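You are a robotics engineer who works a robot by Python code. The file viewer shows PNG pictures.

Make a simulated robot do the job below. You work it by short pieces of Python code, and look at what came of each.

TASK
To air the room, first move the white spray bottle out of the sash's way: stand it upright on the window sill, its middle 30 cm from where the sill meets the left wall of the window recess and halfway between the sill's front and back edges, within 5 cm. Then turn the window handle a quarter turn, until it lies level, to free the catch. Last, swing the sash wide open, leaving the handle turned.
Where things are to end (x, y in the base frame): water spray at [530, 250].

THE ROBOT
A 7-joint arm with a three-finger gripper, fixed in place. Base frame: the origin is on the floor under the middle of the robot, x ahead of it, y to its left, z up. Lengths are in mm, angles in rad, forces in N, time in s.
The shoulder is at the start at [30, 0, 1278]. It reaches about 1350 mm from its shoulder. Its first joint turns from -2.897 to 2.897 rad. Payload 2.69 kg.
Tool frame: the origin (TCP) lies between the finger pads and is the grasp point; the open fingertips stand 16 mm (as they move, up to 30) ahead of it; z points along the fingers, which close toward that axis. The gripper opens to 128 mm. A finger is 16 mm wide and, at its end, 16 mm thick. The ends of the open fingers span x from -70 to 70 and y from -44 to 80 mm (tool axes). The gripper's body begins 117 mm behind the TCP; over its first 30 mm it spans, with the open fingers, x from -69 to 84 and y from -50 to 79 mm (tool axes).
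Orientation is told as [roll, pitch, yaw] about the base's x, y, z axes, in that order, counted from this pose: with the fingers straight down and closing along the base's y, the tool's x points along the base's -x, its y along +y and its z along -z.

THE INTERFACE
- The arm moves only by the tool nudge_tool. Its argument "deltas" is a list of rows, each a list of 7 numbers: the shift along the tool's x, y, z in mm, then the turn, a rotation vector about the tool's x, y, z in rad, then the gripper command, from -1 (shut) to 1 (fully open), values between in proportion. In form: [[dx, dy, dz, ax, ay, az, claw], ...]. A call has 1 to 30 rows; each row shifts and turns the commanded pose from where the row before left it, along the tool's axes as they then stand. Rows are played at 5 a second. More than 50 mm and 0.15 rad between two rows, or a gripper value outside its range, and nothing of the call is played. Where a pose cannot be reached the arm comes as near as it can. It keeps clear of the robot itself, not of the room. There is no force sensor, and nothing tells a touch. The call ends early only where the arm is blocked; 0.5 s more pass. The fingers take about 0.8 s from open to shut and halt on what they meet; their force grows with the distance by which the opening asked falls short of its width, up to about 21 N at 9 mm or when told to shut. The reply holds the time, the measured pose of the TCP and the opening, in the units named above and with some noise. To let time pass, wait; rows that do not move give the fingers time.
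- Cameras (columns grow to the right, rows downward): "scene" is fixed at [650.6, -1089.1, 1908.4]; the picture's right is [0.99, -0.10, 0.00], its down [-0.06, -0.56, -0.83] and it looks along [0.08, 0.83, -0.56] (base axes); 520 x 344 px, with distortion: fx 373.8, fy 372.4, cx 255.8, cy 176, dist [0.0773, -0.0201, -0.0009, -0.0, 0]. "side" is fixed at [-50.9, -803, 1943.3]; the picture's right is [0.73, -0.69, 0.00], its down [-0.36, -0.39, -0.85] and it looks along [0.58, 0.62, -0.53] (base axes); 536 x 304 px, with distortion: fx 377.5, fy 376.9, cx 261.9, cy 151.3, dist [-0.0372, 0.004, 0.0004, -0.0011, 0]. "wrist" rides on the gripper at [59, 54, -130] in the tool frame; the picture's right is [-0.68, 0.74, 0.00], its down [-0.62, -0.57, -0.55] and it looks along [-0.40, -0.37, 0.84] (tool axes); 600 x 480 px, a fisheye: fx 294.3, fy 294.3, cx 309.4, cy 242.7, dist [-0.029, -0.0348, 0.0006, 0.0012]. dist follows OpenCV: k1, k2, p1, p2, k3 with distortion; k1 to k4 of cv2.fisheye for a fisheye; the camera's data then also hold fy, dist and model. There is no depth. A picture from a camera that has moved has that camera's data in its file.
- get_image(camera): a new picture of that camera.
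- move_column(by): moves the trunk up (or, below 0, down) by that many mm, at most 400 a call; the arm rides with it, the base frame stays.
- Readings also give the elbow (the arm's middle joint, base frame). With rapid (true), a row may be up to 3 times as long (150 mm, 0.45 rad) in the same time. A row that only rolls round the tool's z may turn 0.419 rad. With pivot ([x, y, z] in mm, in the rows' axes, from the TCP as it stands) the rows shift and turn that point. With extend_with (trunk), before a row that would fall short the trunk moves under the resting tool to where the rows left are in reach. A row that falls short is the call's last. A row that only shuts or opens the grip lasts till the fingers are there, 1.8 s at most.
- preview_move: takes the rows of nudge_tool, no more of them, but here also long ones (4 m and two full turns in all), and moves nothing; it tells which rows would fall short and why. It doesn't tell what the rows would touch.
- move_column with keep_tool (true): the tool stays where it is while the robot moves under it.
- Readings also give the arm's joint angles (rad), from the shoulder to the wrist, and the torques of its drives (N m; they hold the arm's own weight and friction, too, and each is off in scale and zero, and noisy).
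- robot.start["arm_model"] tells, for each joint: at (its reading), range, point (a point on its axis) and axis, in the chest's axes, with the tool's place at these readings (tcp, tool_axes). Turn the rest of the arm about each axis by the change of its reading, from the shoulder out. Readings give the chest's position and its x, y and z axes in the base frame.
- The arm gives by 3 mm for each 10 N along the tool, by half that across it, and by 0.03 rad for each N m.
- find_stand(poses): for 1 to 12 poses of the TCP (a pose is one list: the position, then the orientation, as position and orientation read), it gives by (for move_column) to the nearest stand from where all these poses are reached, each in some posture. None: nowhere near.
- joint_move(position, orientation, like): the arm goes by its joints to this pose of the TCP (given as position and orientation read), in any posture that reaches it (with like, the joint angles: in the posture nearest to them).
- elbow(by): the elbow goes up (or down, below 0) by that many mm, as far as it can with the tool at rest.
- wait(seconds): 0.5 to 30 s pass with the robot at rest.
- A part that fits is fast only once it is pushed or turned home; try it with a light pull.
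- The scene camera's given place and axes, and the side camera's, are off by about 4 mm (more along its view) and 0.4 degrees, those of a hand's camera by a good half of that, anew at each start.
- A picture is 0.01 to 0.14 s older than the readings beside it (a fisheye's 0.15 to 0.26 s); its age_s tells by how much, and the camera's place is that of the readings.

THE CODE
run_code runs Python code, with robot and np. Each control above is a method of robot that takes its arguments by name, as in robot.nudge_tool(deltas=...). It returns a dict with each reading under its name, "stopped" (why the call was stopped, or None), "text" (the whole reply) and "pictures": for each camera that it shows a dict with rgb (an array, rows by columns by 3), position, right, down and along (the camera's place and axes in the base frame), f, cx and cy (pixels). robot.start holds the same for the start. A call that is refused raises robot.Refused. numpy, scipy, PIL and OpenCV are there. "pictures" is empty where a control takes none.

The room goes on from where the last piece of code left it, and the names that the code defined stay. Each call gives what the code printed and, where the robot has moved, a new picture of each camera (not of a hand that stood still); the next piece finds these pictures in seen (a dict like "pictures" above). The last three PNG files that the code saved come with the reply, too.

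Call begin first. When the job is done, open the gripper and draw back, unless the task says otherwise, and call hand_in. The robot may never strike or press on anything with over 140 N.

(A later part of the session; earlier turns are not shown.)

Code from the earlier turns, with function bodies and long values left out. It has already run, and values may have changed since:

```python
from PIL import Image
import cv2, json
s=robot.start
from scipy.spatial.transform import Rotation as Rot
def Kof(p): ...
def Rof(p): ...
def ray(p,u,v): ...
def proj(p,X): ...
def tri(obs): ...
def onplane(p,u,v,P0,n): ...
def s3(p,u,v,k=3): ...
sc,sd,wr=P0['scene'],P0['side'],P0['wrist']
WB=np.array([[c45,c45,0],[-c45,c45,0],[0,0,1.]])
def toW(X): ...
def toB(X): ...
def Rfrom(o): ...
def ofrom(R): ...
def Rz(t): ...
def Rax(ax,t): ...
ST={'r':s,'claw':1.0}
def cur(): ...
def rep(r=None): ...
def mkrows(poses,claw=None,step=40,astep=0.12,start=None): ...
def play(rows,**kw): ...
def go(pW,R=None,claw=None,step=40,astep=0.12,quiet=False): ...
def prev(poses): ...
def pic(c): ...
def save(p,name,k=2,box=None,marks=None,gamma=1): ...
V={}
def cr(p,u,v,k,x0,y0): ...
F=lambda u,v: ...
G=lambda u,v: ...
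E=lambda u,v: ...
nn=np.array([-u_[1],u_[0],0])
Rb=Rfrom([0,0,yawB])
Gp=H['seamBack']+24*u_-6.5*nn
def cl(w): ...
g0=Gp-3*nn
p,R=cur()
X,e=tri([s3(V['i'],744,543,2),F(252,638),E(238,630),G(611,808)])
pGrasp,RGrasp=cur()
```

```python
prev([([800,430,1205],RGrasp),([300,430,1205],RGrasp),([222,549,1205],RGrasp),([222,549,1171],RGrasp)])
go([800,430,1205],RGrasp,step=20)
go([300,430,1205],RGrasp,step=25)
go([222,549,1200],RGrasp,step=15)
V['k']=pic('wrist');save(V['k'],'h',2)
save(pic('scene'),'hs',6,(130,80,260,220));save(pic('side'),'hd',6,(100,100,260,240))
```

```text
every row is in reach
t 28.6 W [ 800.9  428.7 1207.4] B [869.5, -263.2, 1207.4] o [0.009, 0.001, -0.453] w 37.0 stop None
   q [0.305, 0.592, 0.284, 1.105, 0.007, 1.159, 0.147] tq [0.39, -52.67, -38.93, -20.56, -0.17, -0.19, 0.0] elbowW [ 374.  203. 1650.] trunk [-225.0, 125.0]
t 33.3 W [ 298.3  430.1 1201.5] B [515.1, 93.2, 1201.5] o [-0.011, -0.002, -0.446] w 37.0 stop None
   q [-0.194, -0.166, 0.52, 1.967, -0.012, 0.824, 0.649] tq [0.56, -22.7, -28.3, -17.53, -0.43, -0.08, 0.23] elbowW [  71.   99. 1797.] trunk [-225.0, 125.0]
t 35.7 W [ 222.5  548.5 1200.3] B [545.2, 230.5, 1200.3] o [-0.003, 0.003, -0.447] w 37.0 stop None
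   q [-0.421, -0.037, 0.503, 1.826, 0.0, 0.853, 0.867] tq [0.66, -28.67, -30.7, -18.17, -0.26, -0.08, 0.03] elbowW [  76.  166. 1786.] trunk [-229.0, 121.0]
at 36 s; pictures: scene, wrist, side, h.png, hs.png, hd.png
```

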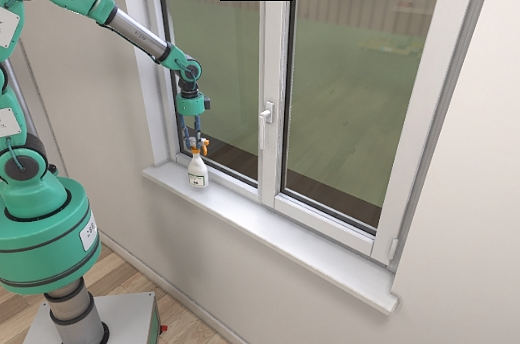

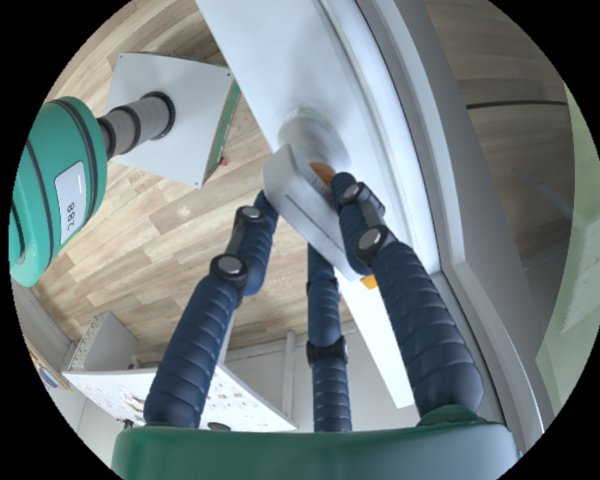

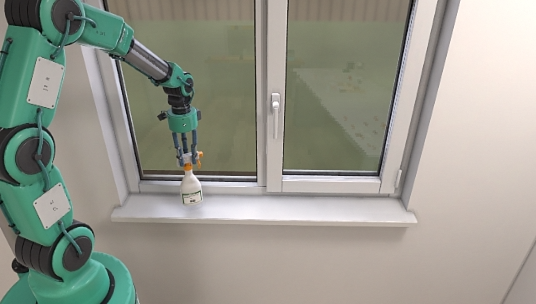

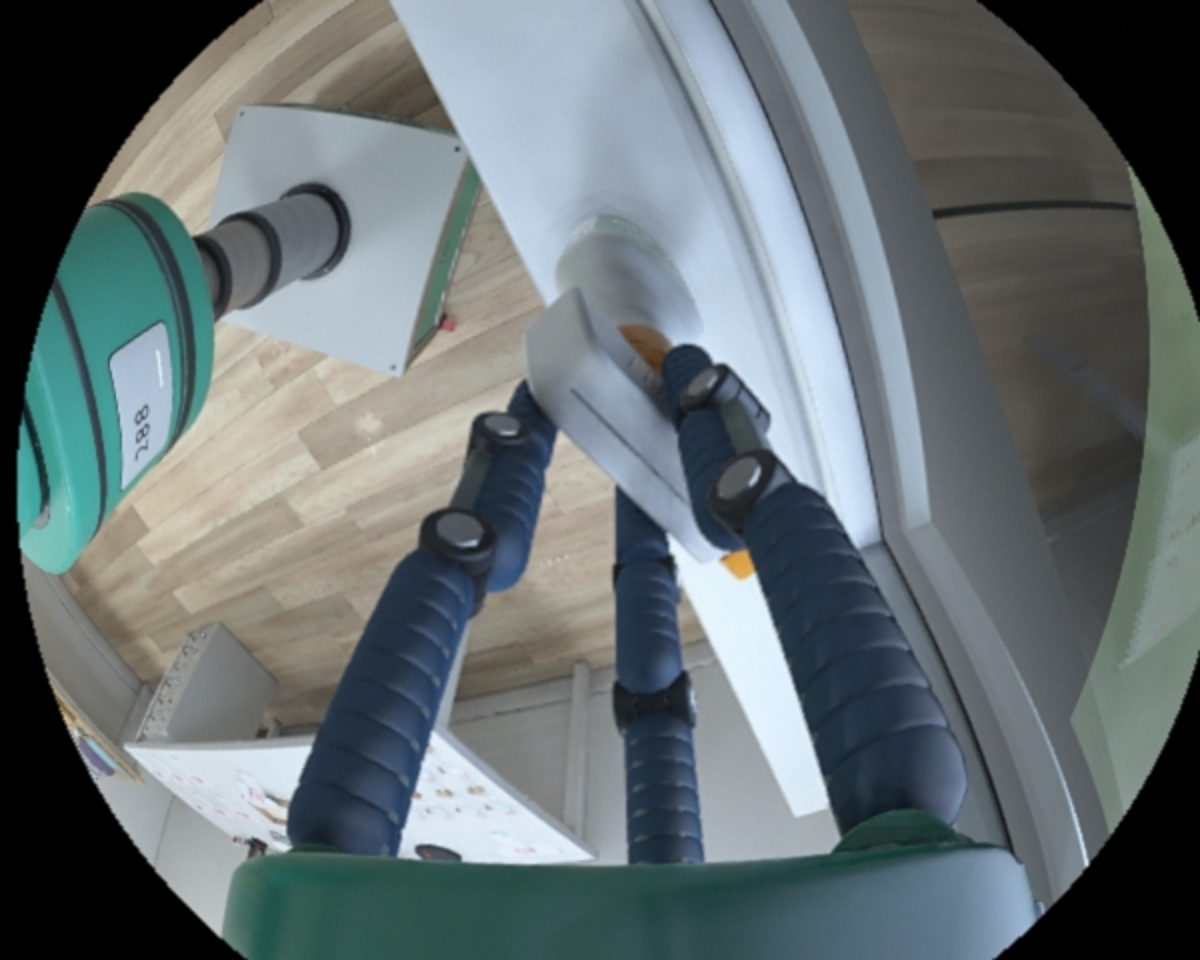

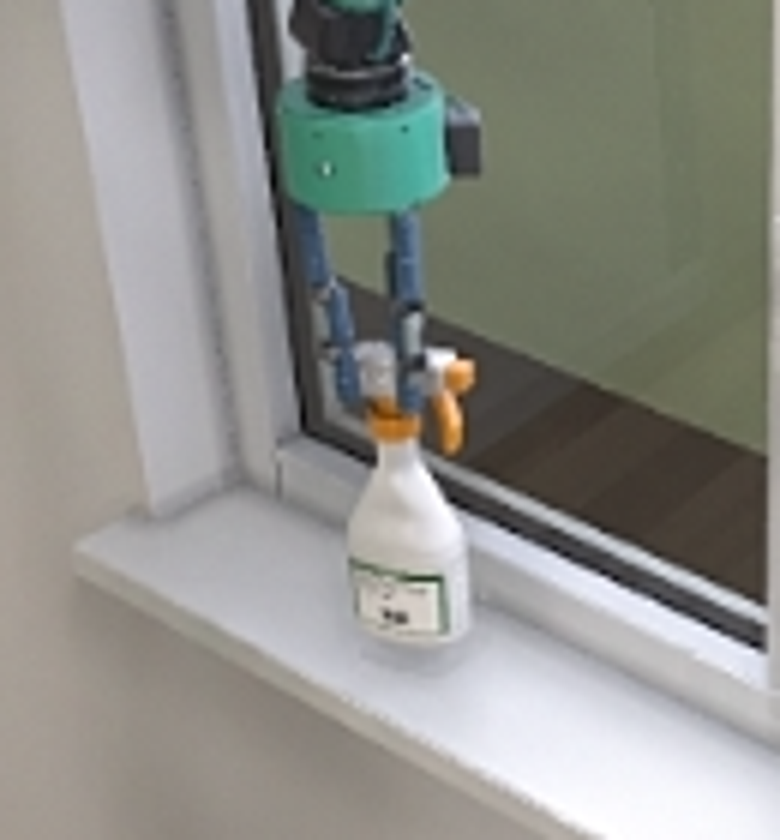

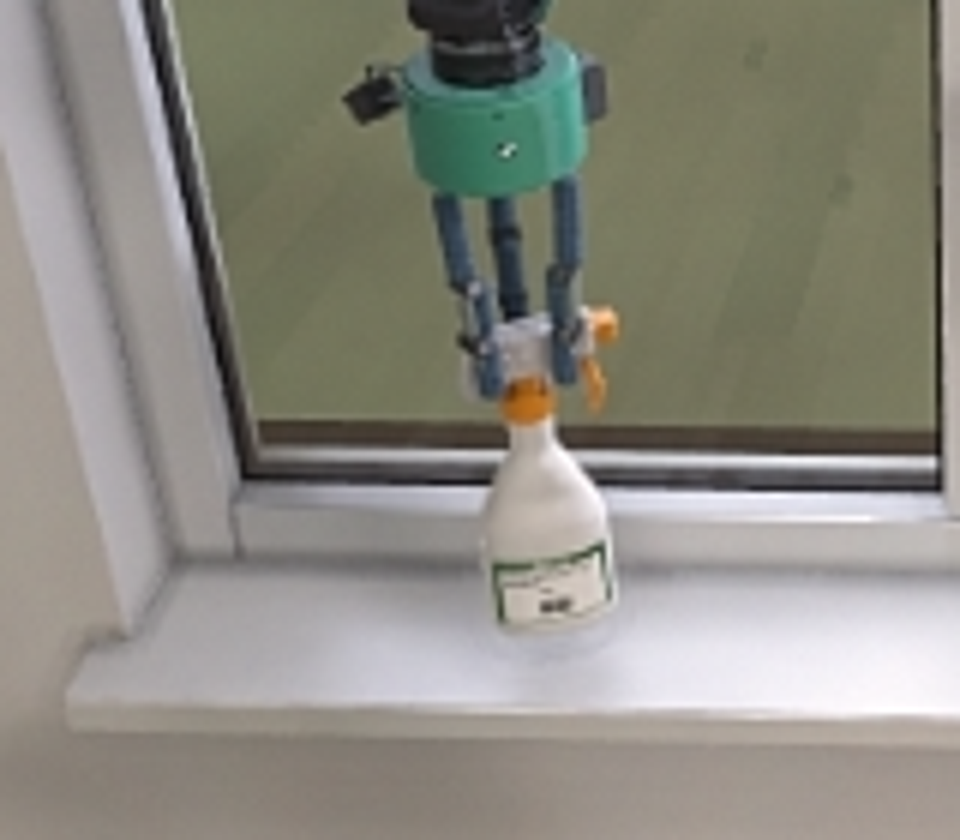

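```python
go([222,549,1178],RGrasp,step=8)
go([222,549,1173],RGrasp,step=3)
go([222,549,1170.5],RGrasp,step=2)
save(pic('side'),'hd',6,(100,100,260,240))
```

```text
t 36.6 W [ 222.8  549.8 1178.7] B [546.3, 231.2, 1178.7] o [-0.003, 0.003, -0.447] w 37.0 stop None
   q [-0.421, -0.021, 0.524, 1.829, 0.0, 0.813, 0.867] tq [0.08, -28.96, -30.67, -17.72, -0.12, -0.19, -0.07] elbowW [  79.  177. 1781.] trunk [-229.0, 121.0]
t 37.4 W [ 221.1  548.8 1171.6] B [544.4, 231.7, 1171.6] o [-0.001, -0.003, -0.447] w 37.0 stop None
   q [-0.424, -0.021, 0.531, 1.836, -0.005, 0.794, 0.876] tq [0.52, -29.35, -31.25, -18.43, -0.27, -0.22, -0.03] elbowW [  81.  179. 1777.] trunk [-229.0, 121.0]
t 38.0 W [ 222.9  548.1 1172.5] B [545.2, 230.0, 1172.5] o [-0.001, -0.003, -0.447] w 37.0 stop None
   q [-0.422, -0.019, 0.531, 1.834, -0.005, 0.794, 0.873] tq [1.58, -29.74, -31.03, -17.66, -0.22, 0.01, 0.08] elbowW [  83.  180. 1776.] trunk [-229.0, 121.0]
at 38 s; pictures: scene, wrist, side, hd.png
```

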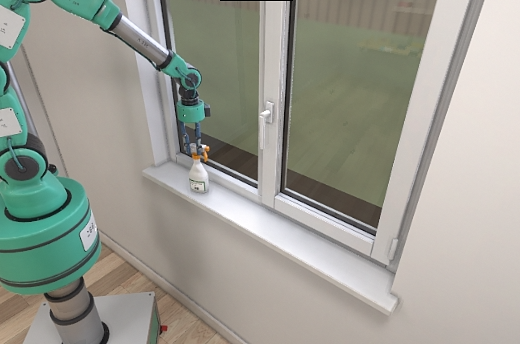

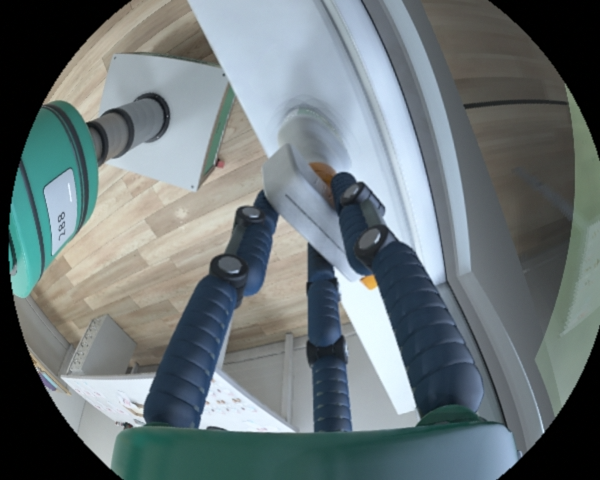

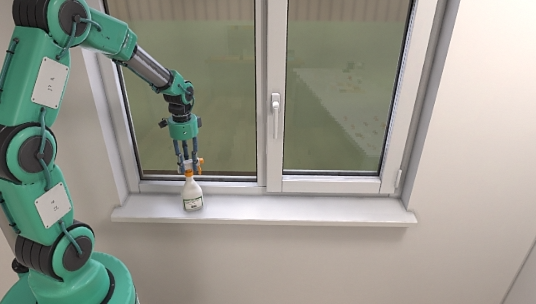

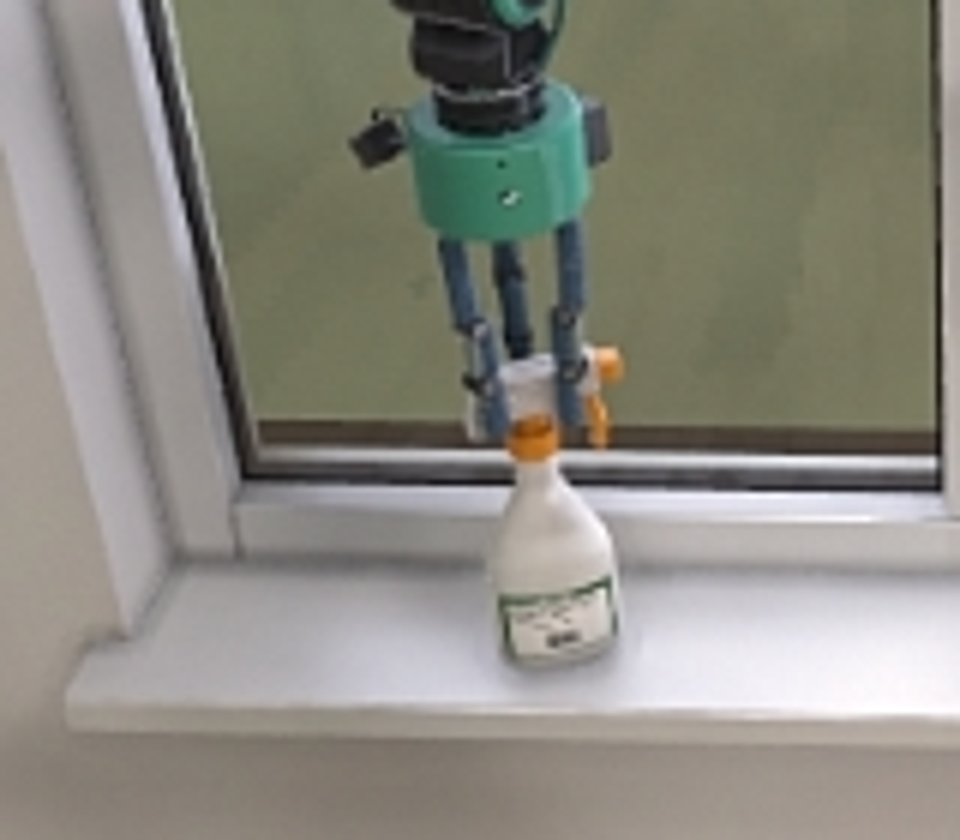

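```python
play([[0,0,2.5,0,0,0,-1],[0,0,0,0,0,0,-1]]);rep()
```

```text
t 38.4 W [ 223.   548.6 1172.1] B [545.6, 230.3, 1172.1] o [-0.001, -0.003, -0.447] w 37.0 stop None
   q [-0.422, -0.017, 0.531, 1.833, -0.007, 0.794, 0.874] tq [0.82, -25.93, -28.78, -15.59, -0.03, -0.09, -0.05] elbowW [  81.  181. 1777.] trunk [-229.0, 121.0]
at 38 s; pictures: scene, wrist, side
```

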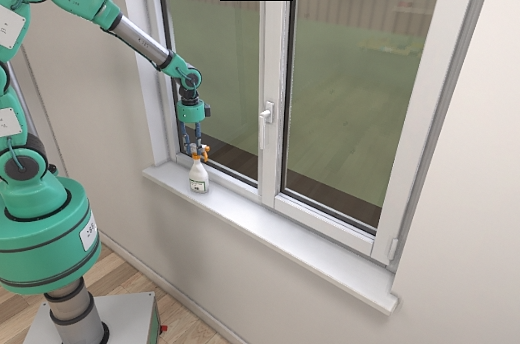

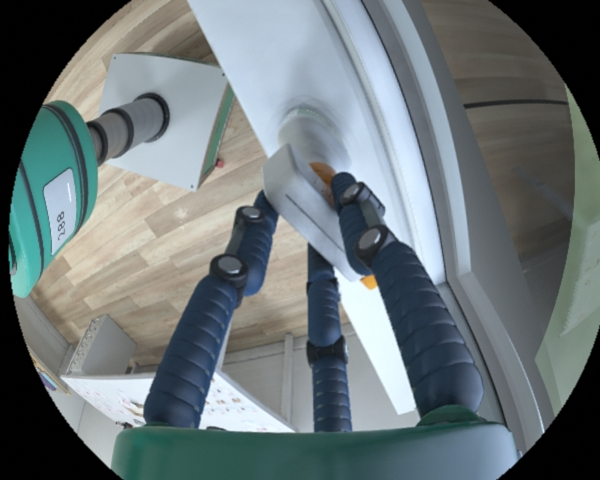

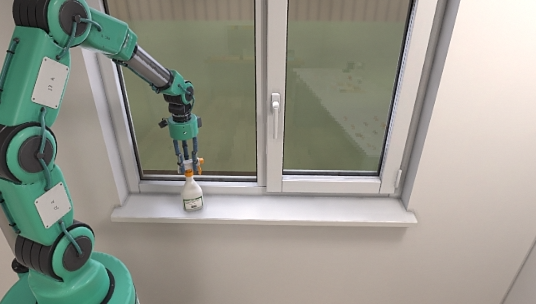

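```python
play([[0,0,0,0,0,0,cl(w)] for w in (28,33,38,44,52,62,75,75)]);rep()
play([[0,-2,-10,0,0,0,cl(75)]]+[[0,0,-25,0,0,0,cl(75)]]*3);rep()
V['l']=pic('wrist');save(V['l'],'h',2,gamma=1.5)
go([260,420,1280],RGrasp)
save(pic('side'),'hd',6,(100,100,260,240))
```

```text
t 41.4 W [ 222.5  549.4 1169.3] B [545.8, 231.2, 1169.3] o [-0.004, 0.0, -0.454] w 74.9 stop None
   q [-0.422, -0.012, 0.532, 1.831, -0.005, 0.796, 0.881] tq [1.31, -26.81, -27.94, -15.74, -0.09, -0.11, 0.01] elbowW [  83.  180. 1778.] trunk [-229.0, 121.0]
t 42.7 W [ 221.8  546.2 1254.8] B [543.1, 229.4, 1254.8] o [-0.004, -0.002, -0.454] w 74.9 stop None
   q [-0.421, -0.077, 0.457, 1.813, -0.005, 0.948, 0.878] tq [0.74, -24.91, -27.76, -16.89, -0.29, -0.14, 0.01] elbowW [  64.  136. 1796.] trunk [-229.0, 121.0]
t 43.9 W [ 262.2  420.  1278.5] B [482.4, 111.6, 1278.5] o [0.001, -0.002, -0.446] w 74.9 stop None
   q [-0.243, -0.271, 0.454, 1.991, 0.0, 0.965, 0.688] tq [1.01, -17.83, -25.23, -16.9, -0.15, -0.24, 0.07] elbowW [  32.   41. 1812.] trunk [-229.0, 121.0]
at 44 s; pictures: scene, wrist, side, h.png, hd.png
```

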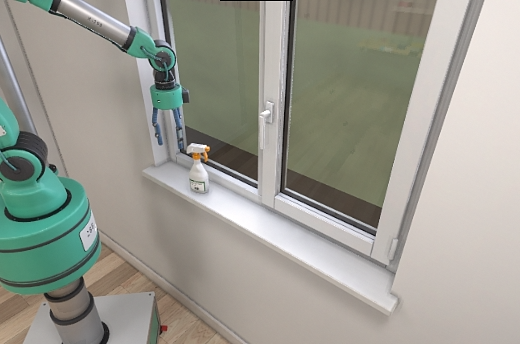

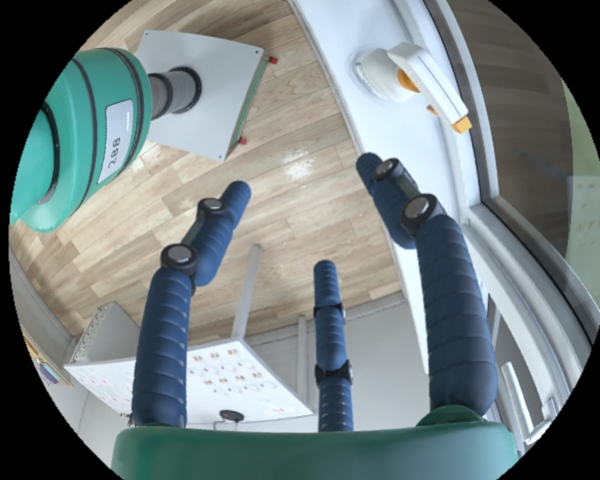

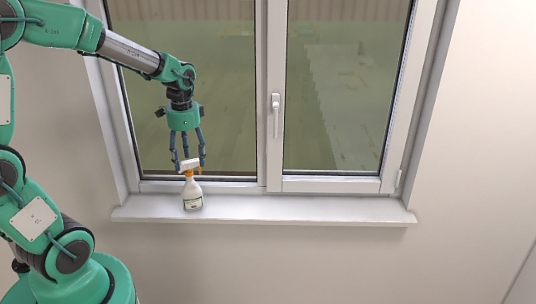

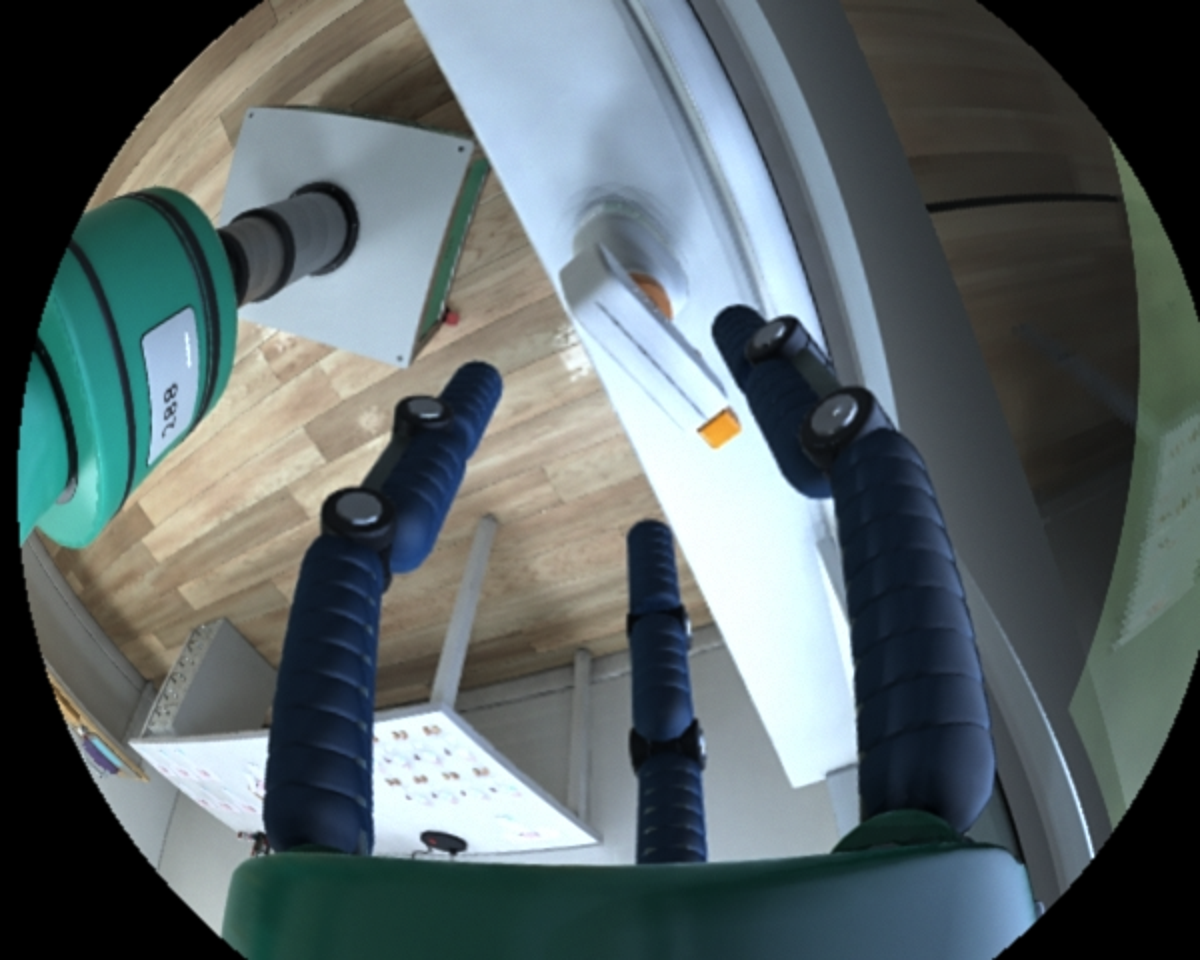

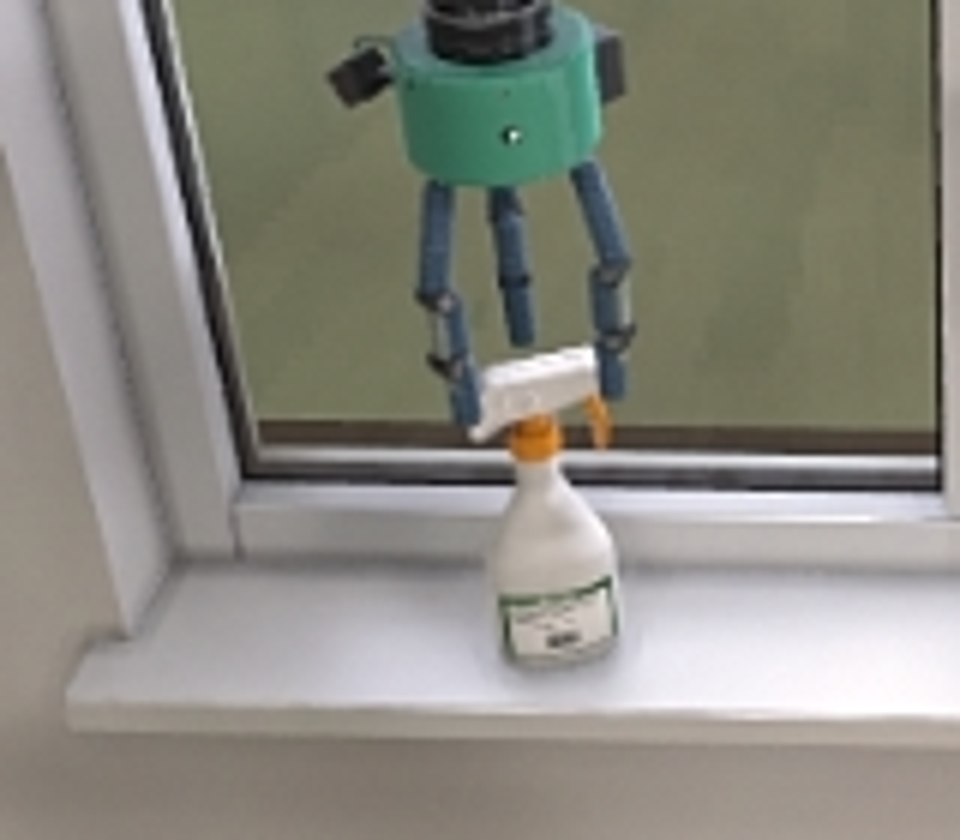

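```python
from scipy.optimize import least_squares
AM=s['arm_model'];qa=np.array(AM['at']);QR=np.array(AM['range']);PT=np.array(AM['point']);AX=np.array(AM['axis'])
def fk(q,chest=None):
    chest=np.array(ST['r']['chest position']) if chest is None else chest
    Rr=np.eye(3);t=np.zeros(3);pts=[]
    for i in range(7):
        pts.append(Rr@PT[i]+t+chest)
        Ri=Rax(AX[i],q[i]-qa[i]);t=t+Rr@(PT[i]-Ri@PT[i]);Rr=Rr@Ri
    return Rr@np.array(AM['tcp'])+t+chest,Rr@np.array(AM['tool_axes']).T,np.array(pts)
p,R,_=fk(ST['r']['joint angles']);print(p,cur()[0],Rot.from_matrix(R.T@cur()[1]).as_rotvec())
def ik(pW,R,q0):
    def f(q):
        p,Rr,_=fk(q);return np.r_[p-toB(pW),300*Rot.from_matrix(Rr.T@R).as_rotvec(),1.0*(q-q0)]
    r=least_squares(f,np.clip(q0,QR[:,0]+1e-3,QR[:,1]-1e-3),bounds=(QR[:,0],QR[:,1]))
    return r.x,np.linalg.norm(r.fun[:6])
def RW(y,z):
    y=np.array(y,float);z=np.array(z,float);z/=np.linalg.norm(z);y-=z*(y@z);y/=np.linalg.norm(y)
    return WB@np.array([np.cross(y,z),y,z]).T
def track(poses,q0=None,pr=True):
    q=np.array(ST['r']['joint angles']) if q0 is None else q0
    p,R,_=fk(q);p=toW(p)
    for p1,R1 in poses:
        p1=np.array(p1,float);rv=Rot.from_matrix(R.T@R1).as_rotvec();n=max(1,int(max(np.linalg.norm(p1-p)/80,np.linalg.norm(rv)/0.25)))
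        em=0
        for i in range(1,n+1):
            q,e=ik(p+(p1-p)*i/n,R@Rot.from_rotvec(rv*i/n).as_matrix(),q);em=max(em,e)
        p,R=p1,R1
        if pr: print(p1.round(0),q.round(2),round(em,1),'elb',toW(fk(q)[2][3]).round(0),'wr',toW(fk(q)[2][5]).round(0))
    return q
hinge=np.array([1029,597,0.]);piv=np.array([543,560,1395.])
def hp(p,R,phi,th):
    Rh=Rax([0,1,0],-phi);p=piv+Rh@(np.array(p)-piv);Rs=Rz(th)
    return hinge+Rs@(p-hinge),WB@Rs@Rh@WB.T@R
for sy in (1,-1):
    Rh0=RW([sy,0,0],[0,1,0]);print(sy)
    g=[543,550,1315]
    track([([520,400,1350],RW([sy,0,0],[0,0,-1])),([543,430,1330],Rh0),(g,Rh0)]+[hp(g,Rh0,np.pi/2,np.radians(t)) for t in (0,10,20,25,30,35)])
```

```text
[ 482.617  112.829 1278.743] [ 482.4  111.6 1278.5] [ 0.001 -0.     0.001]
1
[ 520.  400. 1350.] [ 0.14  0.01  0.36  1.63 -0.    1.15  2.22] 0.0 elb [ 136.  109. 1799.] wr [ 520.  400. 1630.]
[ 543.  430. 1330.] [ 0.55 -0.09  0.89  1.72  1.77  1.43  0.61] 0.0 elb [ 218.   70. 1716.] wr [ 543.  150. 1330.]
[ 543.  550. 1315.] [ 0.34 -0.01  0.89  1.62  1.94  1.31  0.59] 0.0 elb [ 237.  125. 1698.] wr [ 543.  270. 1315.]
[ 623.  550. 1395.] [ 0.39 -0.07  1.01  1.32  1.83  1.27 -0.73] 0.0 elb [ 233.  109. 1684.] wr [ 623.  270. 1395.]
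[ 637.  480. 1395.] [ 0.52  0.02  0.97  1.24  1.63  1.5  -0.66] 0.0 elb [ 272.   91. 1672.] wr [ 686.  204. 1395.]
[ 664.  414. 1395.] [ 0.61  0.16  0.91  1.11  1.47  1.72 -0.61] 0.0 elb [ 322.   75. 1648.] wr [ 759.  151. 1395.]
[ 681.  383. 1395.] [ 0.65  0.24  0.87  1.03  1.41  1.82 -0.59] 0.0 elb [ 351.   67. 1632.] wr [ 799.  129. 1395.]
[ 701.  353. 1395.] [ 0.68  0.34  0.82  0.94  1.35  1.93 -0.57] 0.0 elb [ 381.   61. 1612.] wr [ 841.  111. 1395.]
[ 723.  326. 1395.] [ 0.7   0.64  0.3   1.2   1.27  2.01 -0.63] 0.1 elb [ 432.   57. 1630.] wr [ 884.   96. 1395.]
-1
[ 520.  400. 1350.] [ 0.14  0.01  0.35  1.63 -0.    1.15 -0.92] 0.0 elb [ 136.  109. 1799.] wr [ 520.  400. 1630.]
[ 543.  430. 1330.] [ 0.55 -0.09  0.89  1.72  1.77  1.43 -2.53] 0.0 elb [ 218.   70. 1716.] wr [ 543.  150. 1330.]
[ 543.  550. 1315.] [ 0.34 -0.01  0.89  1.62  1.94  1.31 -2.55] 0.0 elb [ 238.  125. 1698.] wr [ 543.  270. 1315.]
[ 623.  550. 1395.] [ 0.38 -0.32  1.66  0.43  1.38  1.19 -3.  ] 119.7 elb [ 197.   97. 1564.] wr [ 664.  297. 1508.]
[ 637.  480. 1395.] [ 0.51 -0.01  1.66  0.03  1.43  1.59 -3.  ] 116.4 elb [ 280.   95. 1490.] wr [ 772.  235. 1476.]
[ 664.  414. 1395.] [ 0.6   0.02  1.66  0.03  1.47  1.77 -3.  ] 104.1 elb [ 292.   72. 1483.] wr [ 793.  164. 1454.]
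[ 681.  383. 1395.] [ 0.65  0.04  1.66  0.03  1.49  1.85 -3.  ] 102.6 elb [ 297.   61. 1478.] wr [ 801.  132. 1441.]
[ 701.  353. 1395.] [ 0.67  0.21  1.49  0.03  1.51  1.98 -3.  ] 103.1 elb [ 344.   58. 1470.] wr [ 850.  115. 1429.]
[ 723.  326. 1395.] [ 0.7   0.3   1.41  0.03  1.52  2.01 -3.  ] 105.1 elb [ 367.   53. 1465.] wr [ 875.   98. 1426.]
at 44 s; pictures: none, as the robot has not moved
```

```python
Rh0=RW([1,0,0],[0,1,0])
prev([([520,390,1350],RW([1,0,0],[0,0,-1])),([543,430,1330],Rh0)])
go([520,390,1350],RW([1,0,0],[0,0,-1]),claw=1.0)
go([543,430,1330],Rh0)
V['m']=pic('wrist');save(V['m'],'m',2)
go([450,470,1270],Rh0)
V['n']=pic('wrist');save(V['n'],'n',2)
go([580,470,1350],Rh0)
V['o']=pic('wrist');save(V['o'],'o',2)
```

```text
every row is in reach
t 47.6 W [ 518.9  392.3 1349.7] B [644.3, -89.5, 1349.7] o [-0.007, -0.007, -2.354] w 127.6 stop None
   q [0.147, 0.003, 0.358, 1.634, 0.0, 1.154, 2.208] tq [0.46, -28.61, -28.47, -18.2, -0.22, -0.14, 0.02] elbowW [ 135.  106. 1800.] trunk [-229.0, 121.0]
t 50.9 W [ 542.8  429.1 1331.8] B [687.3, -80.4, 1331.8] o [1.443, 1.562, -0.917] w 127.6 stop None
   q [0.545, -0.065, 0.836, 1.758, 1.773, 1.429, 0.59] tq [0.74, -27.51, -28.25, -14.15, 1.0, 1.85, -0.08] elbowW [ 222.   72. 1723.] trunk [-229.0, 121.0]
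t 52.1 W [ 450.9  469.6 1268.4] B [650.9, 13.2, 1268.4] o [-1.82, 1.567, 2.107] w 127.6 stop None
   q [0.412, -0.106, 0.932, 1.876, 1.913, 1.415, 0.417] tq [1.17, -23.75, -28.13, -11.16, 0.53, 1.8, -0.06] elbowW [ 211.   95. 1709.] trunk [-229.0, 121.0]
t 53.5 W [ 581.6  471.9 1350. ] B [744.9, -77.6, 1350.0] o [2.889, 1.567, 0.535] w 127.6 stop None
   q [0.49, 0.01, 0.785, 1.669, 1.805, 1.391, 0.654] tq [1.0, -31.06, -30.98, -13.9, 1.12, 1.67, 0.0] elbowW [ 242.   89. 1720.] trunk [-229.0, 121.0]
at 54 s; pictures: scene, wrist, side, m.png, n.png, o.png
```

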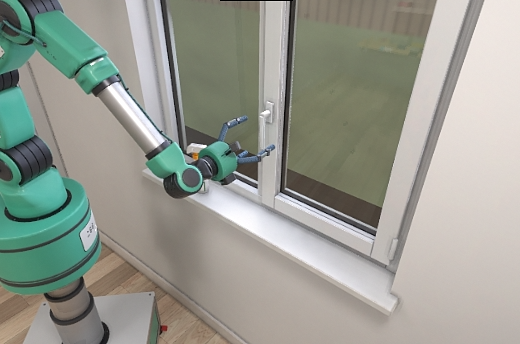

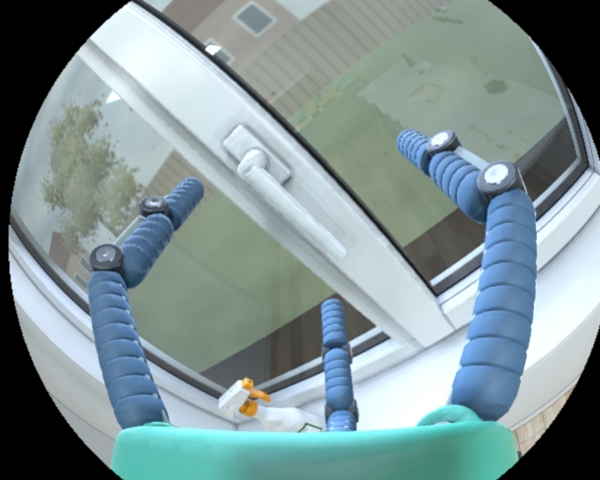

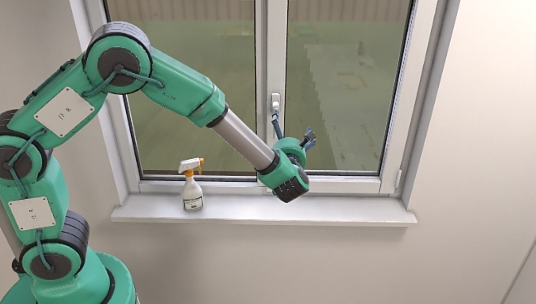

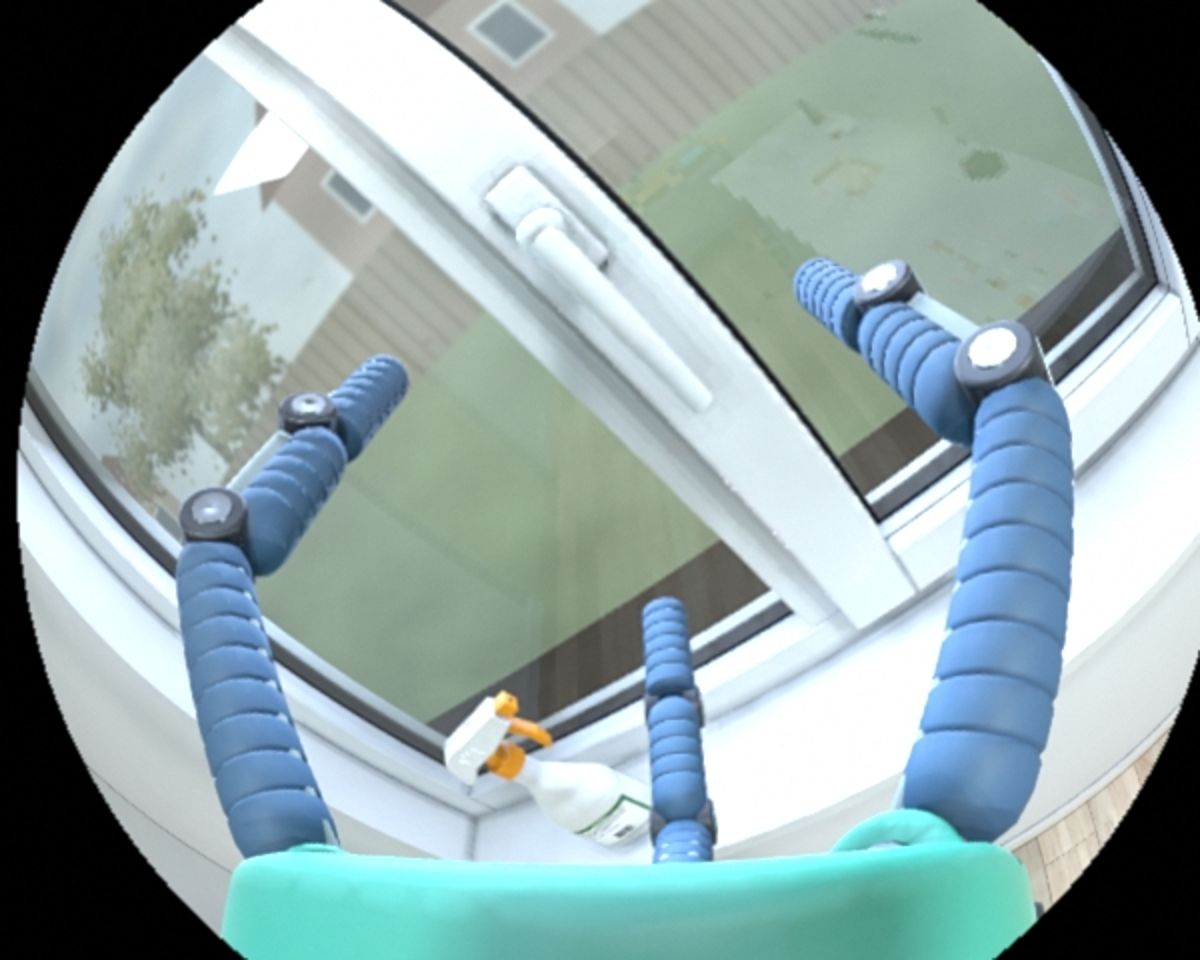

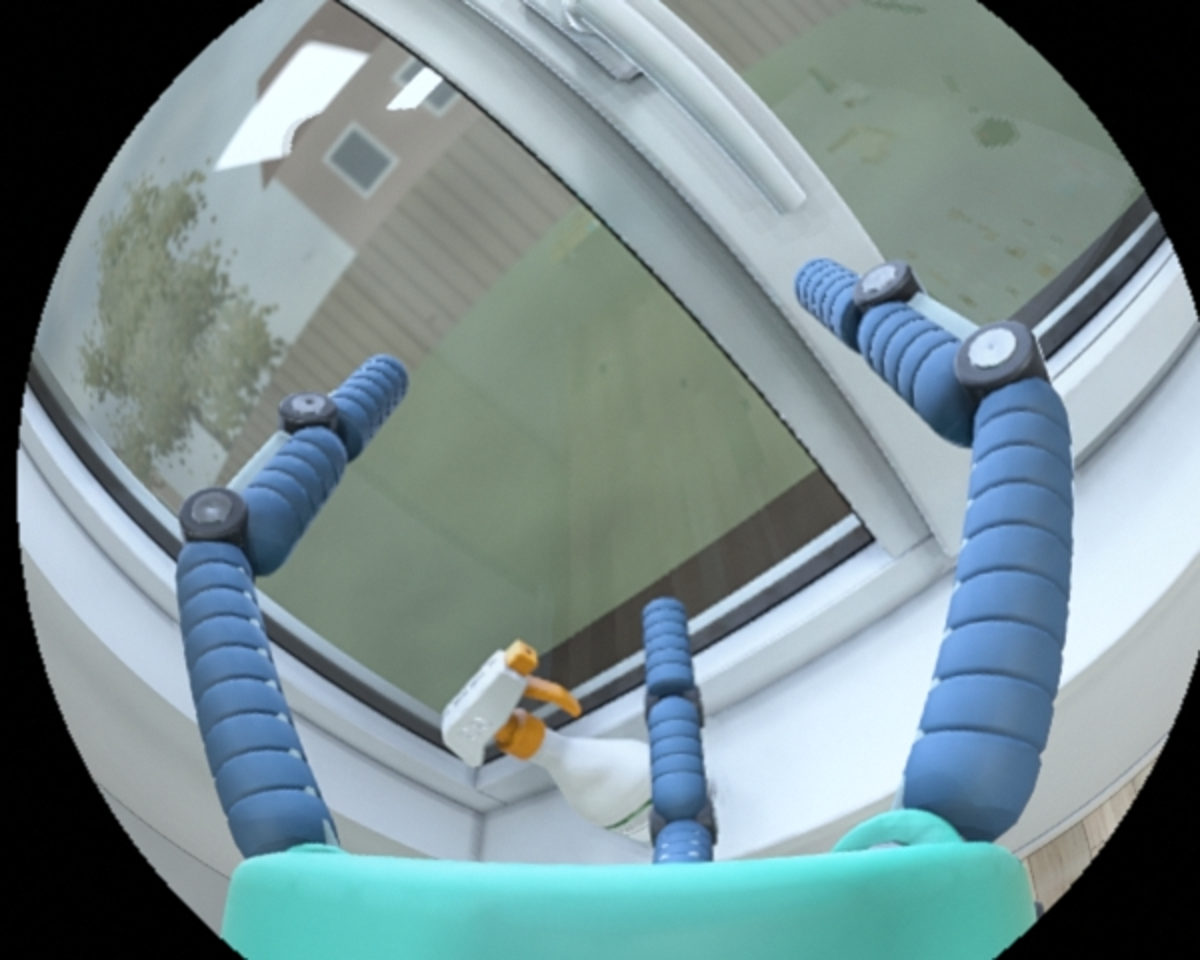

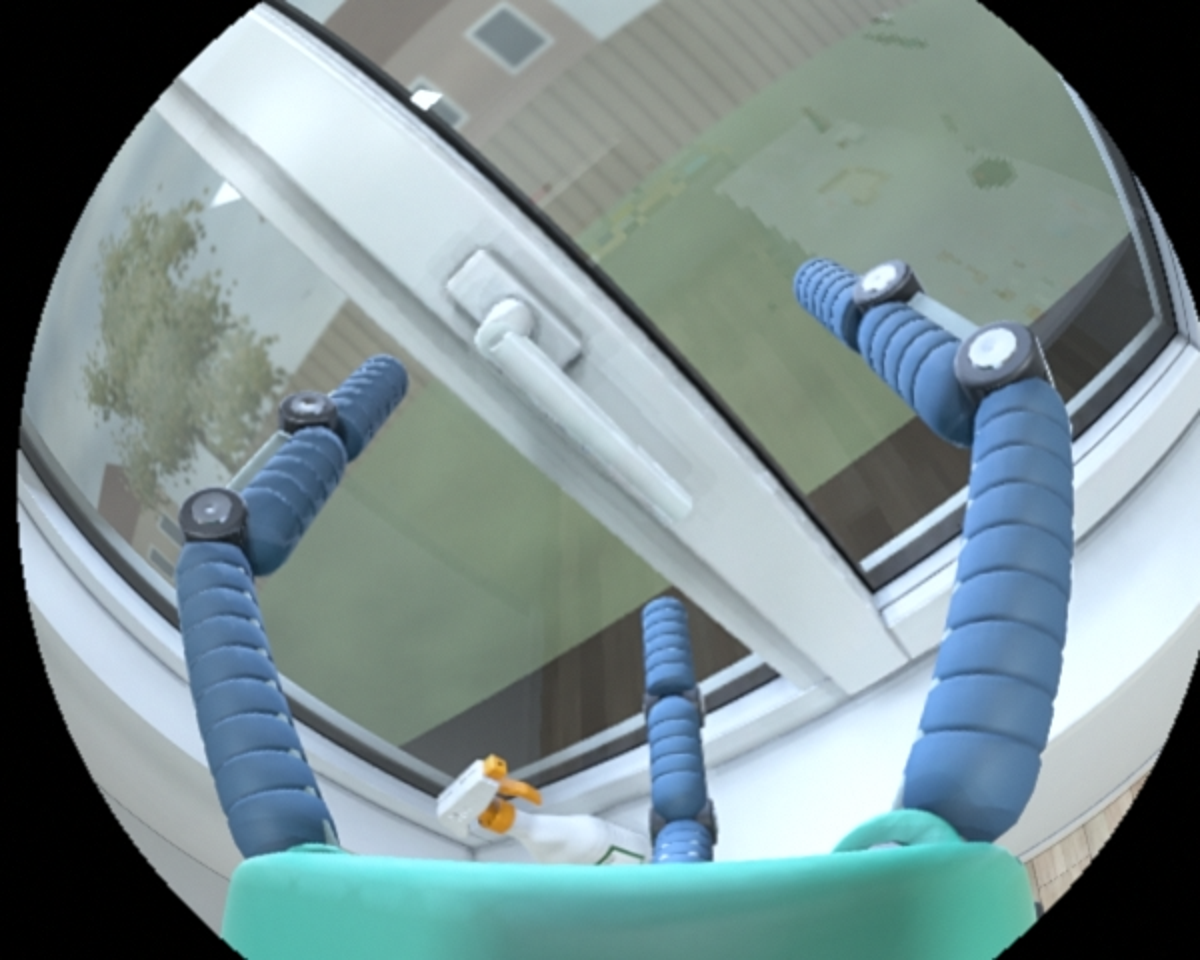

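```python
go([640,500,1320],Rh0)
V['p']=pic('wrist')
go([470,500,1340],Rh0)
V['q']=pic('wrist')
def rect(p,n0,a0,a1,z0,z1,k=4,gamma=2.2):
    A,Z=np.meshgrid(np.arange(a0,a1,1/k),np.arange(z1,z0,-1/k))
    X=toB(np.stack([A.ravel(),np.full(A.size,n0),Z.ravel()],1))
    uv=proj(p,X).reshape(A.shape+(2,)).astype(np.float32)
    im=cv2.remap(p['rgb'],uv[...,0],uv[...,1],cv2.INTER_CUBIC)
    return (255*(im/255.)**gamma).astype(np.uint8)
ims=[rect(V[k],565,500,590,1240,1460) for k in 'qmop']
Image.fromarray(np.hstack(ims)).save('r1.png')
ims=[rect(V[k],600,490,590,1240,1460) for k in 'qmop']
Image.fromarray(np.hstack(ims)).save('r2.png')
for k in 'qmop': print(k,toW(V[k]['position']))
```

```text
t 54.4 W [ 635.8  498.5 1319.6] B [802.1, -97.1, 1319.6] o [2.913, 1.567, 0.564] w 127.6 stop None
   q [0.475, 0.157, 0.768, 1.531, 1.813, 1.384, 0.661] tq [0.59, -34.25, -31.34, -14.49, 1.1, 1.57, 0.0] elbowW [ 300.  109. 1684.] trunk [-229.0, 121.0]
t 55.8 W [ 472.1  500.3 1341.6] B [687.6, 19.9, 1341.6] o [-1.442, 1.567, 2.474] w 127.6 stop None
   q [0.367, -0.147, 0.833, 1.862, 1.934, 1.335, 0.553] tq [1.89, -24.61, -28.67, -13.35, 0.97, 1.75, -0.11] elbowW [ 179.   90. 1739.] trunk [-229.0, 121.0]
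q [ 526.724  369.463 1400.   ]
m [ 596.798  299.389 1391.2  ]
o [ 635.618  340.048 1409.5  ]
p [ 690.985  366.988 1378.6  ]
at 56 s; pictures: scene, wrist, side, r1.png, r2.png
```

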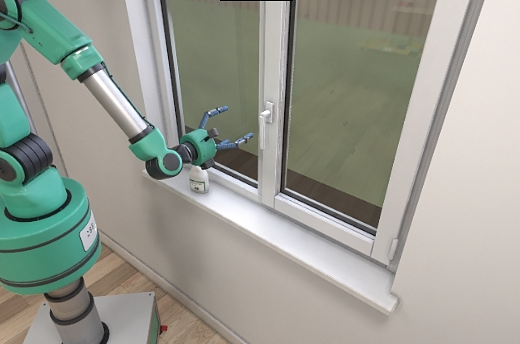

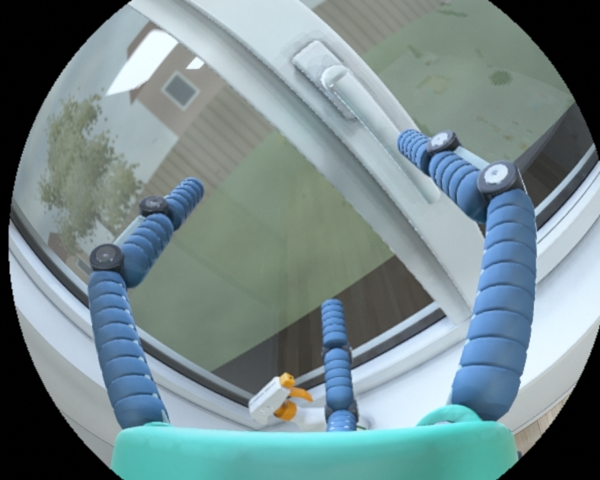

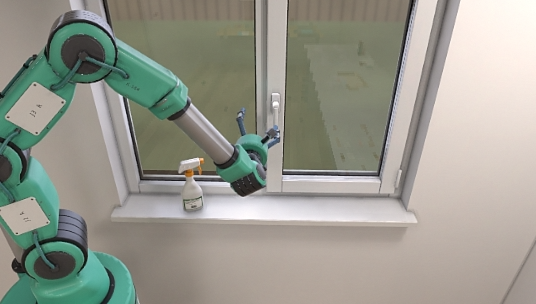

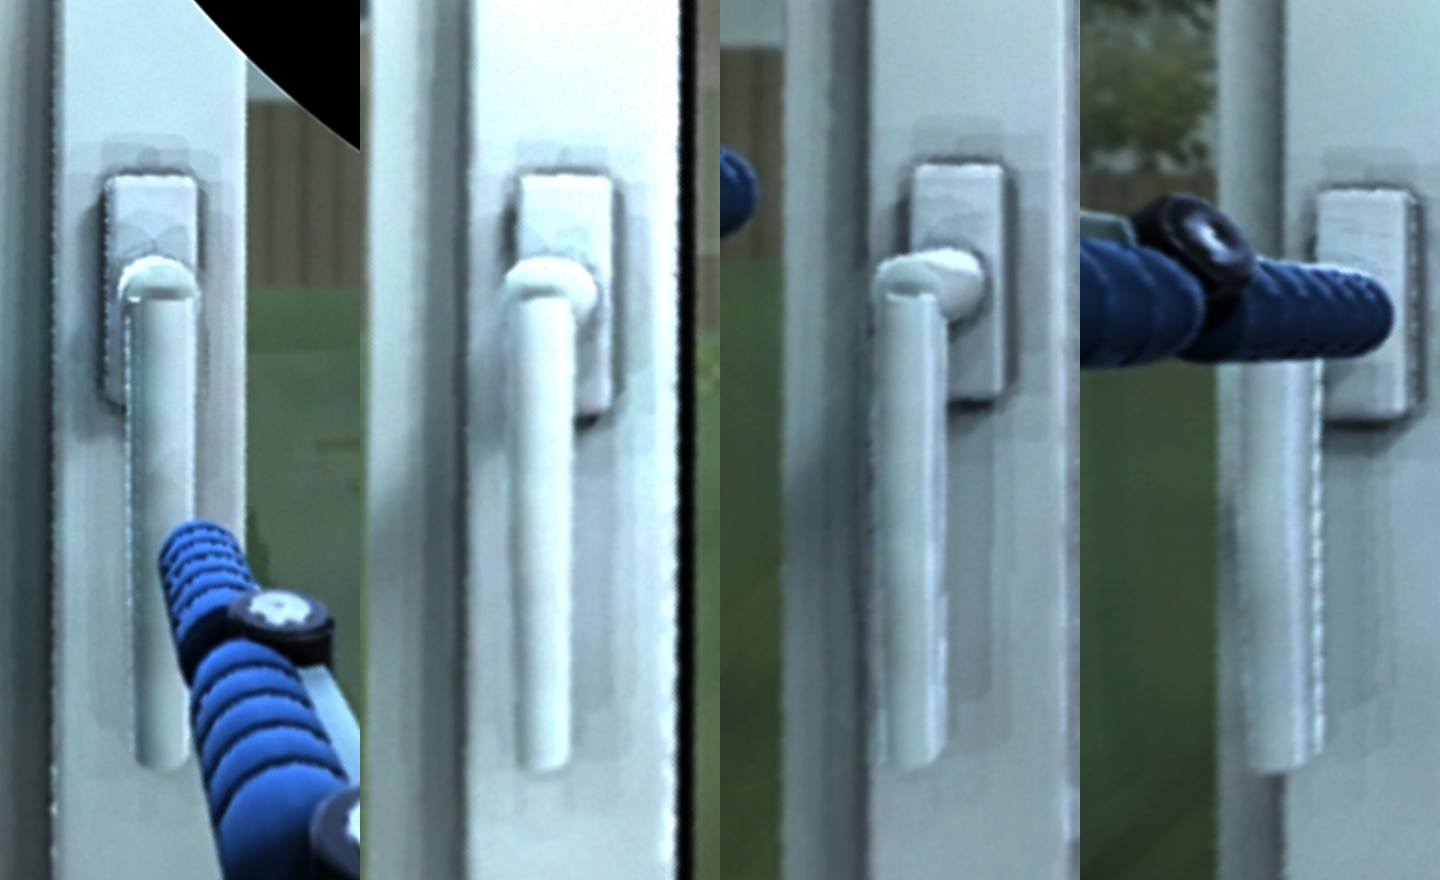

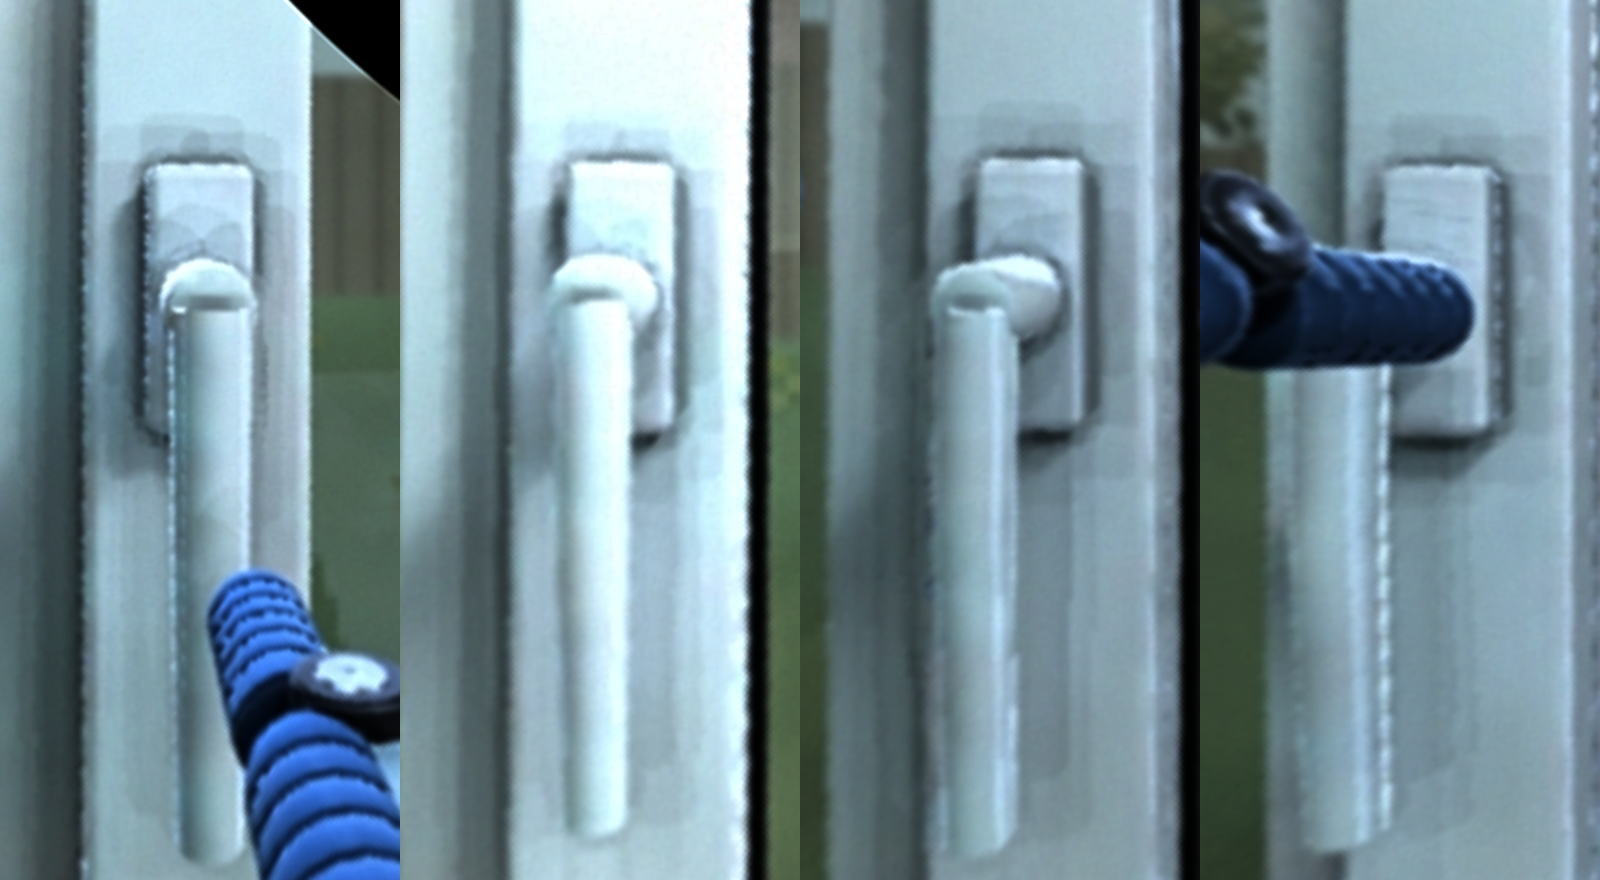

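```python
mk=[[542.5,576,z] for z in (1262,1300,1340,1385)]+[[542.5+da,611,1385+dz] for da in (-14,14) for dz in (-35,35)]+[[512,618,z] for z in (1000,1200,1300,1400)]
save(V['a'],'r1',6,(120,200,260,430),marks=mk,gamma=2)
save(wr,'r2',8,(380,160,490,310),marks=mk,gamma=2)
save(sc,'r3',10,(245,90,295,215),marks=mk,gamma=2)
```

```text
at 56 s; pictures: r1.png, r2.png, r3.png
```

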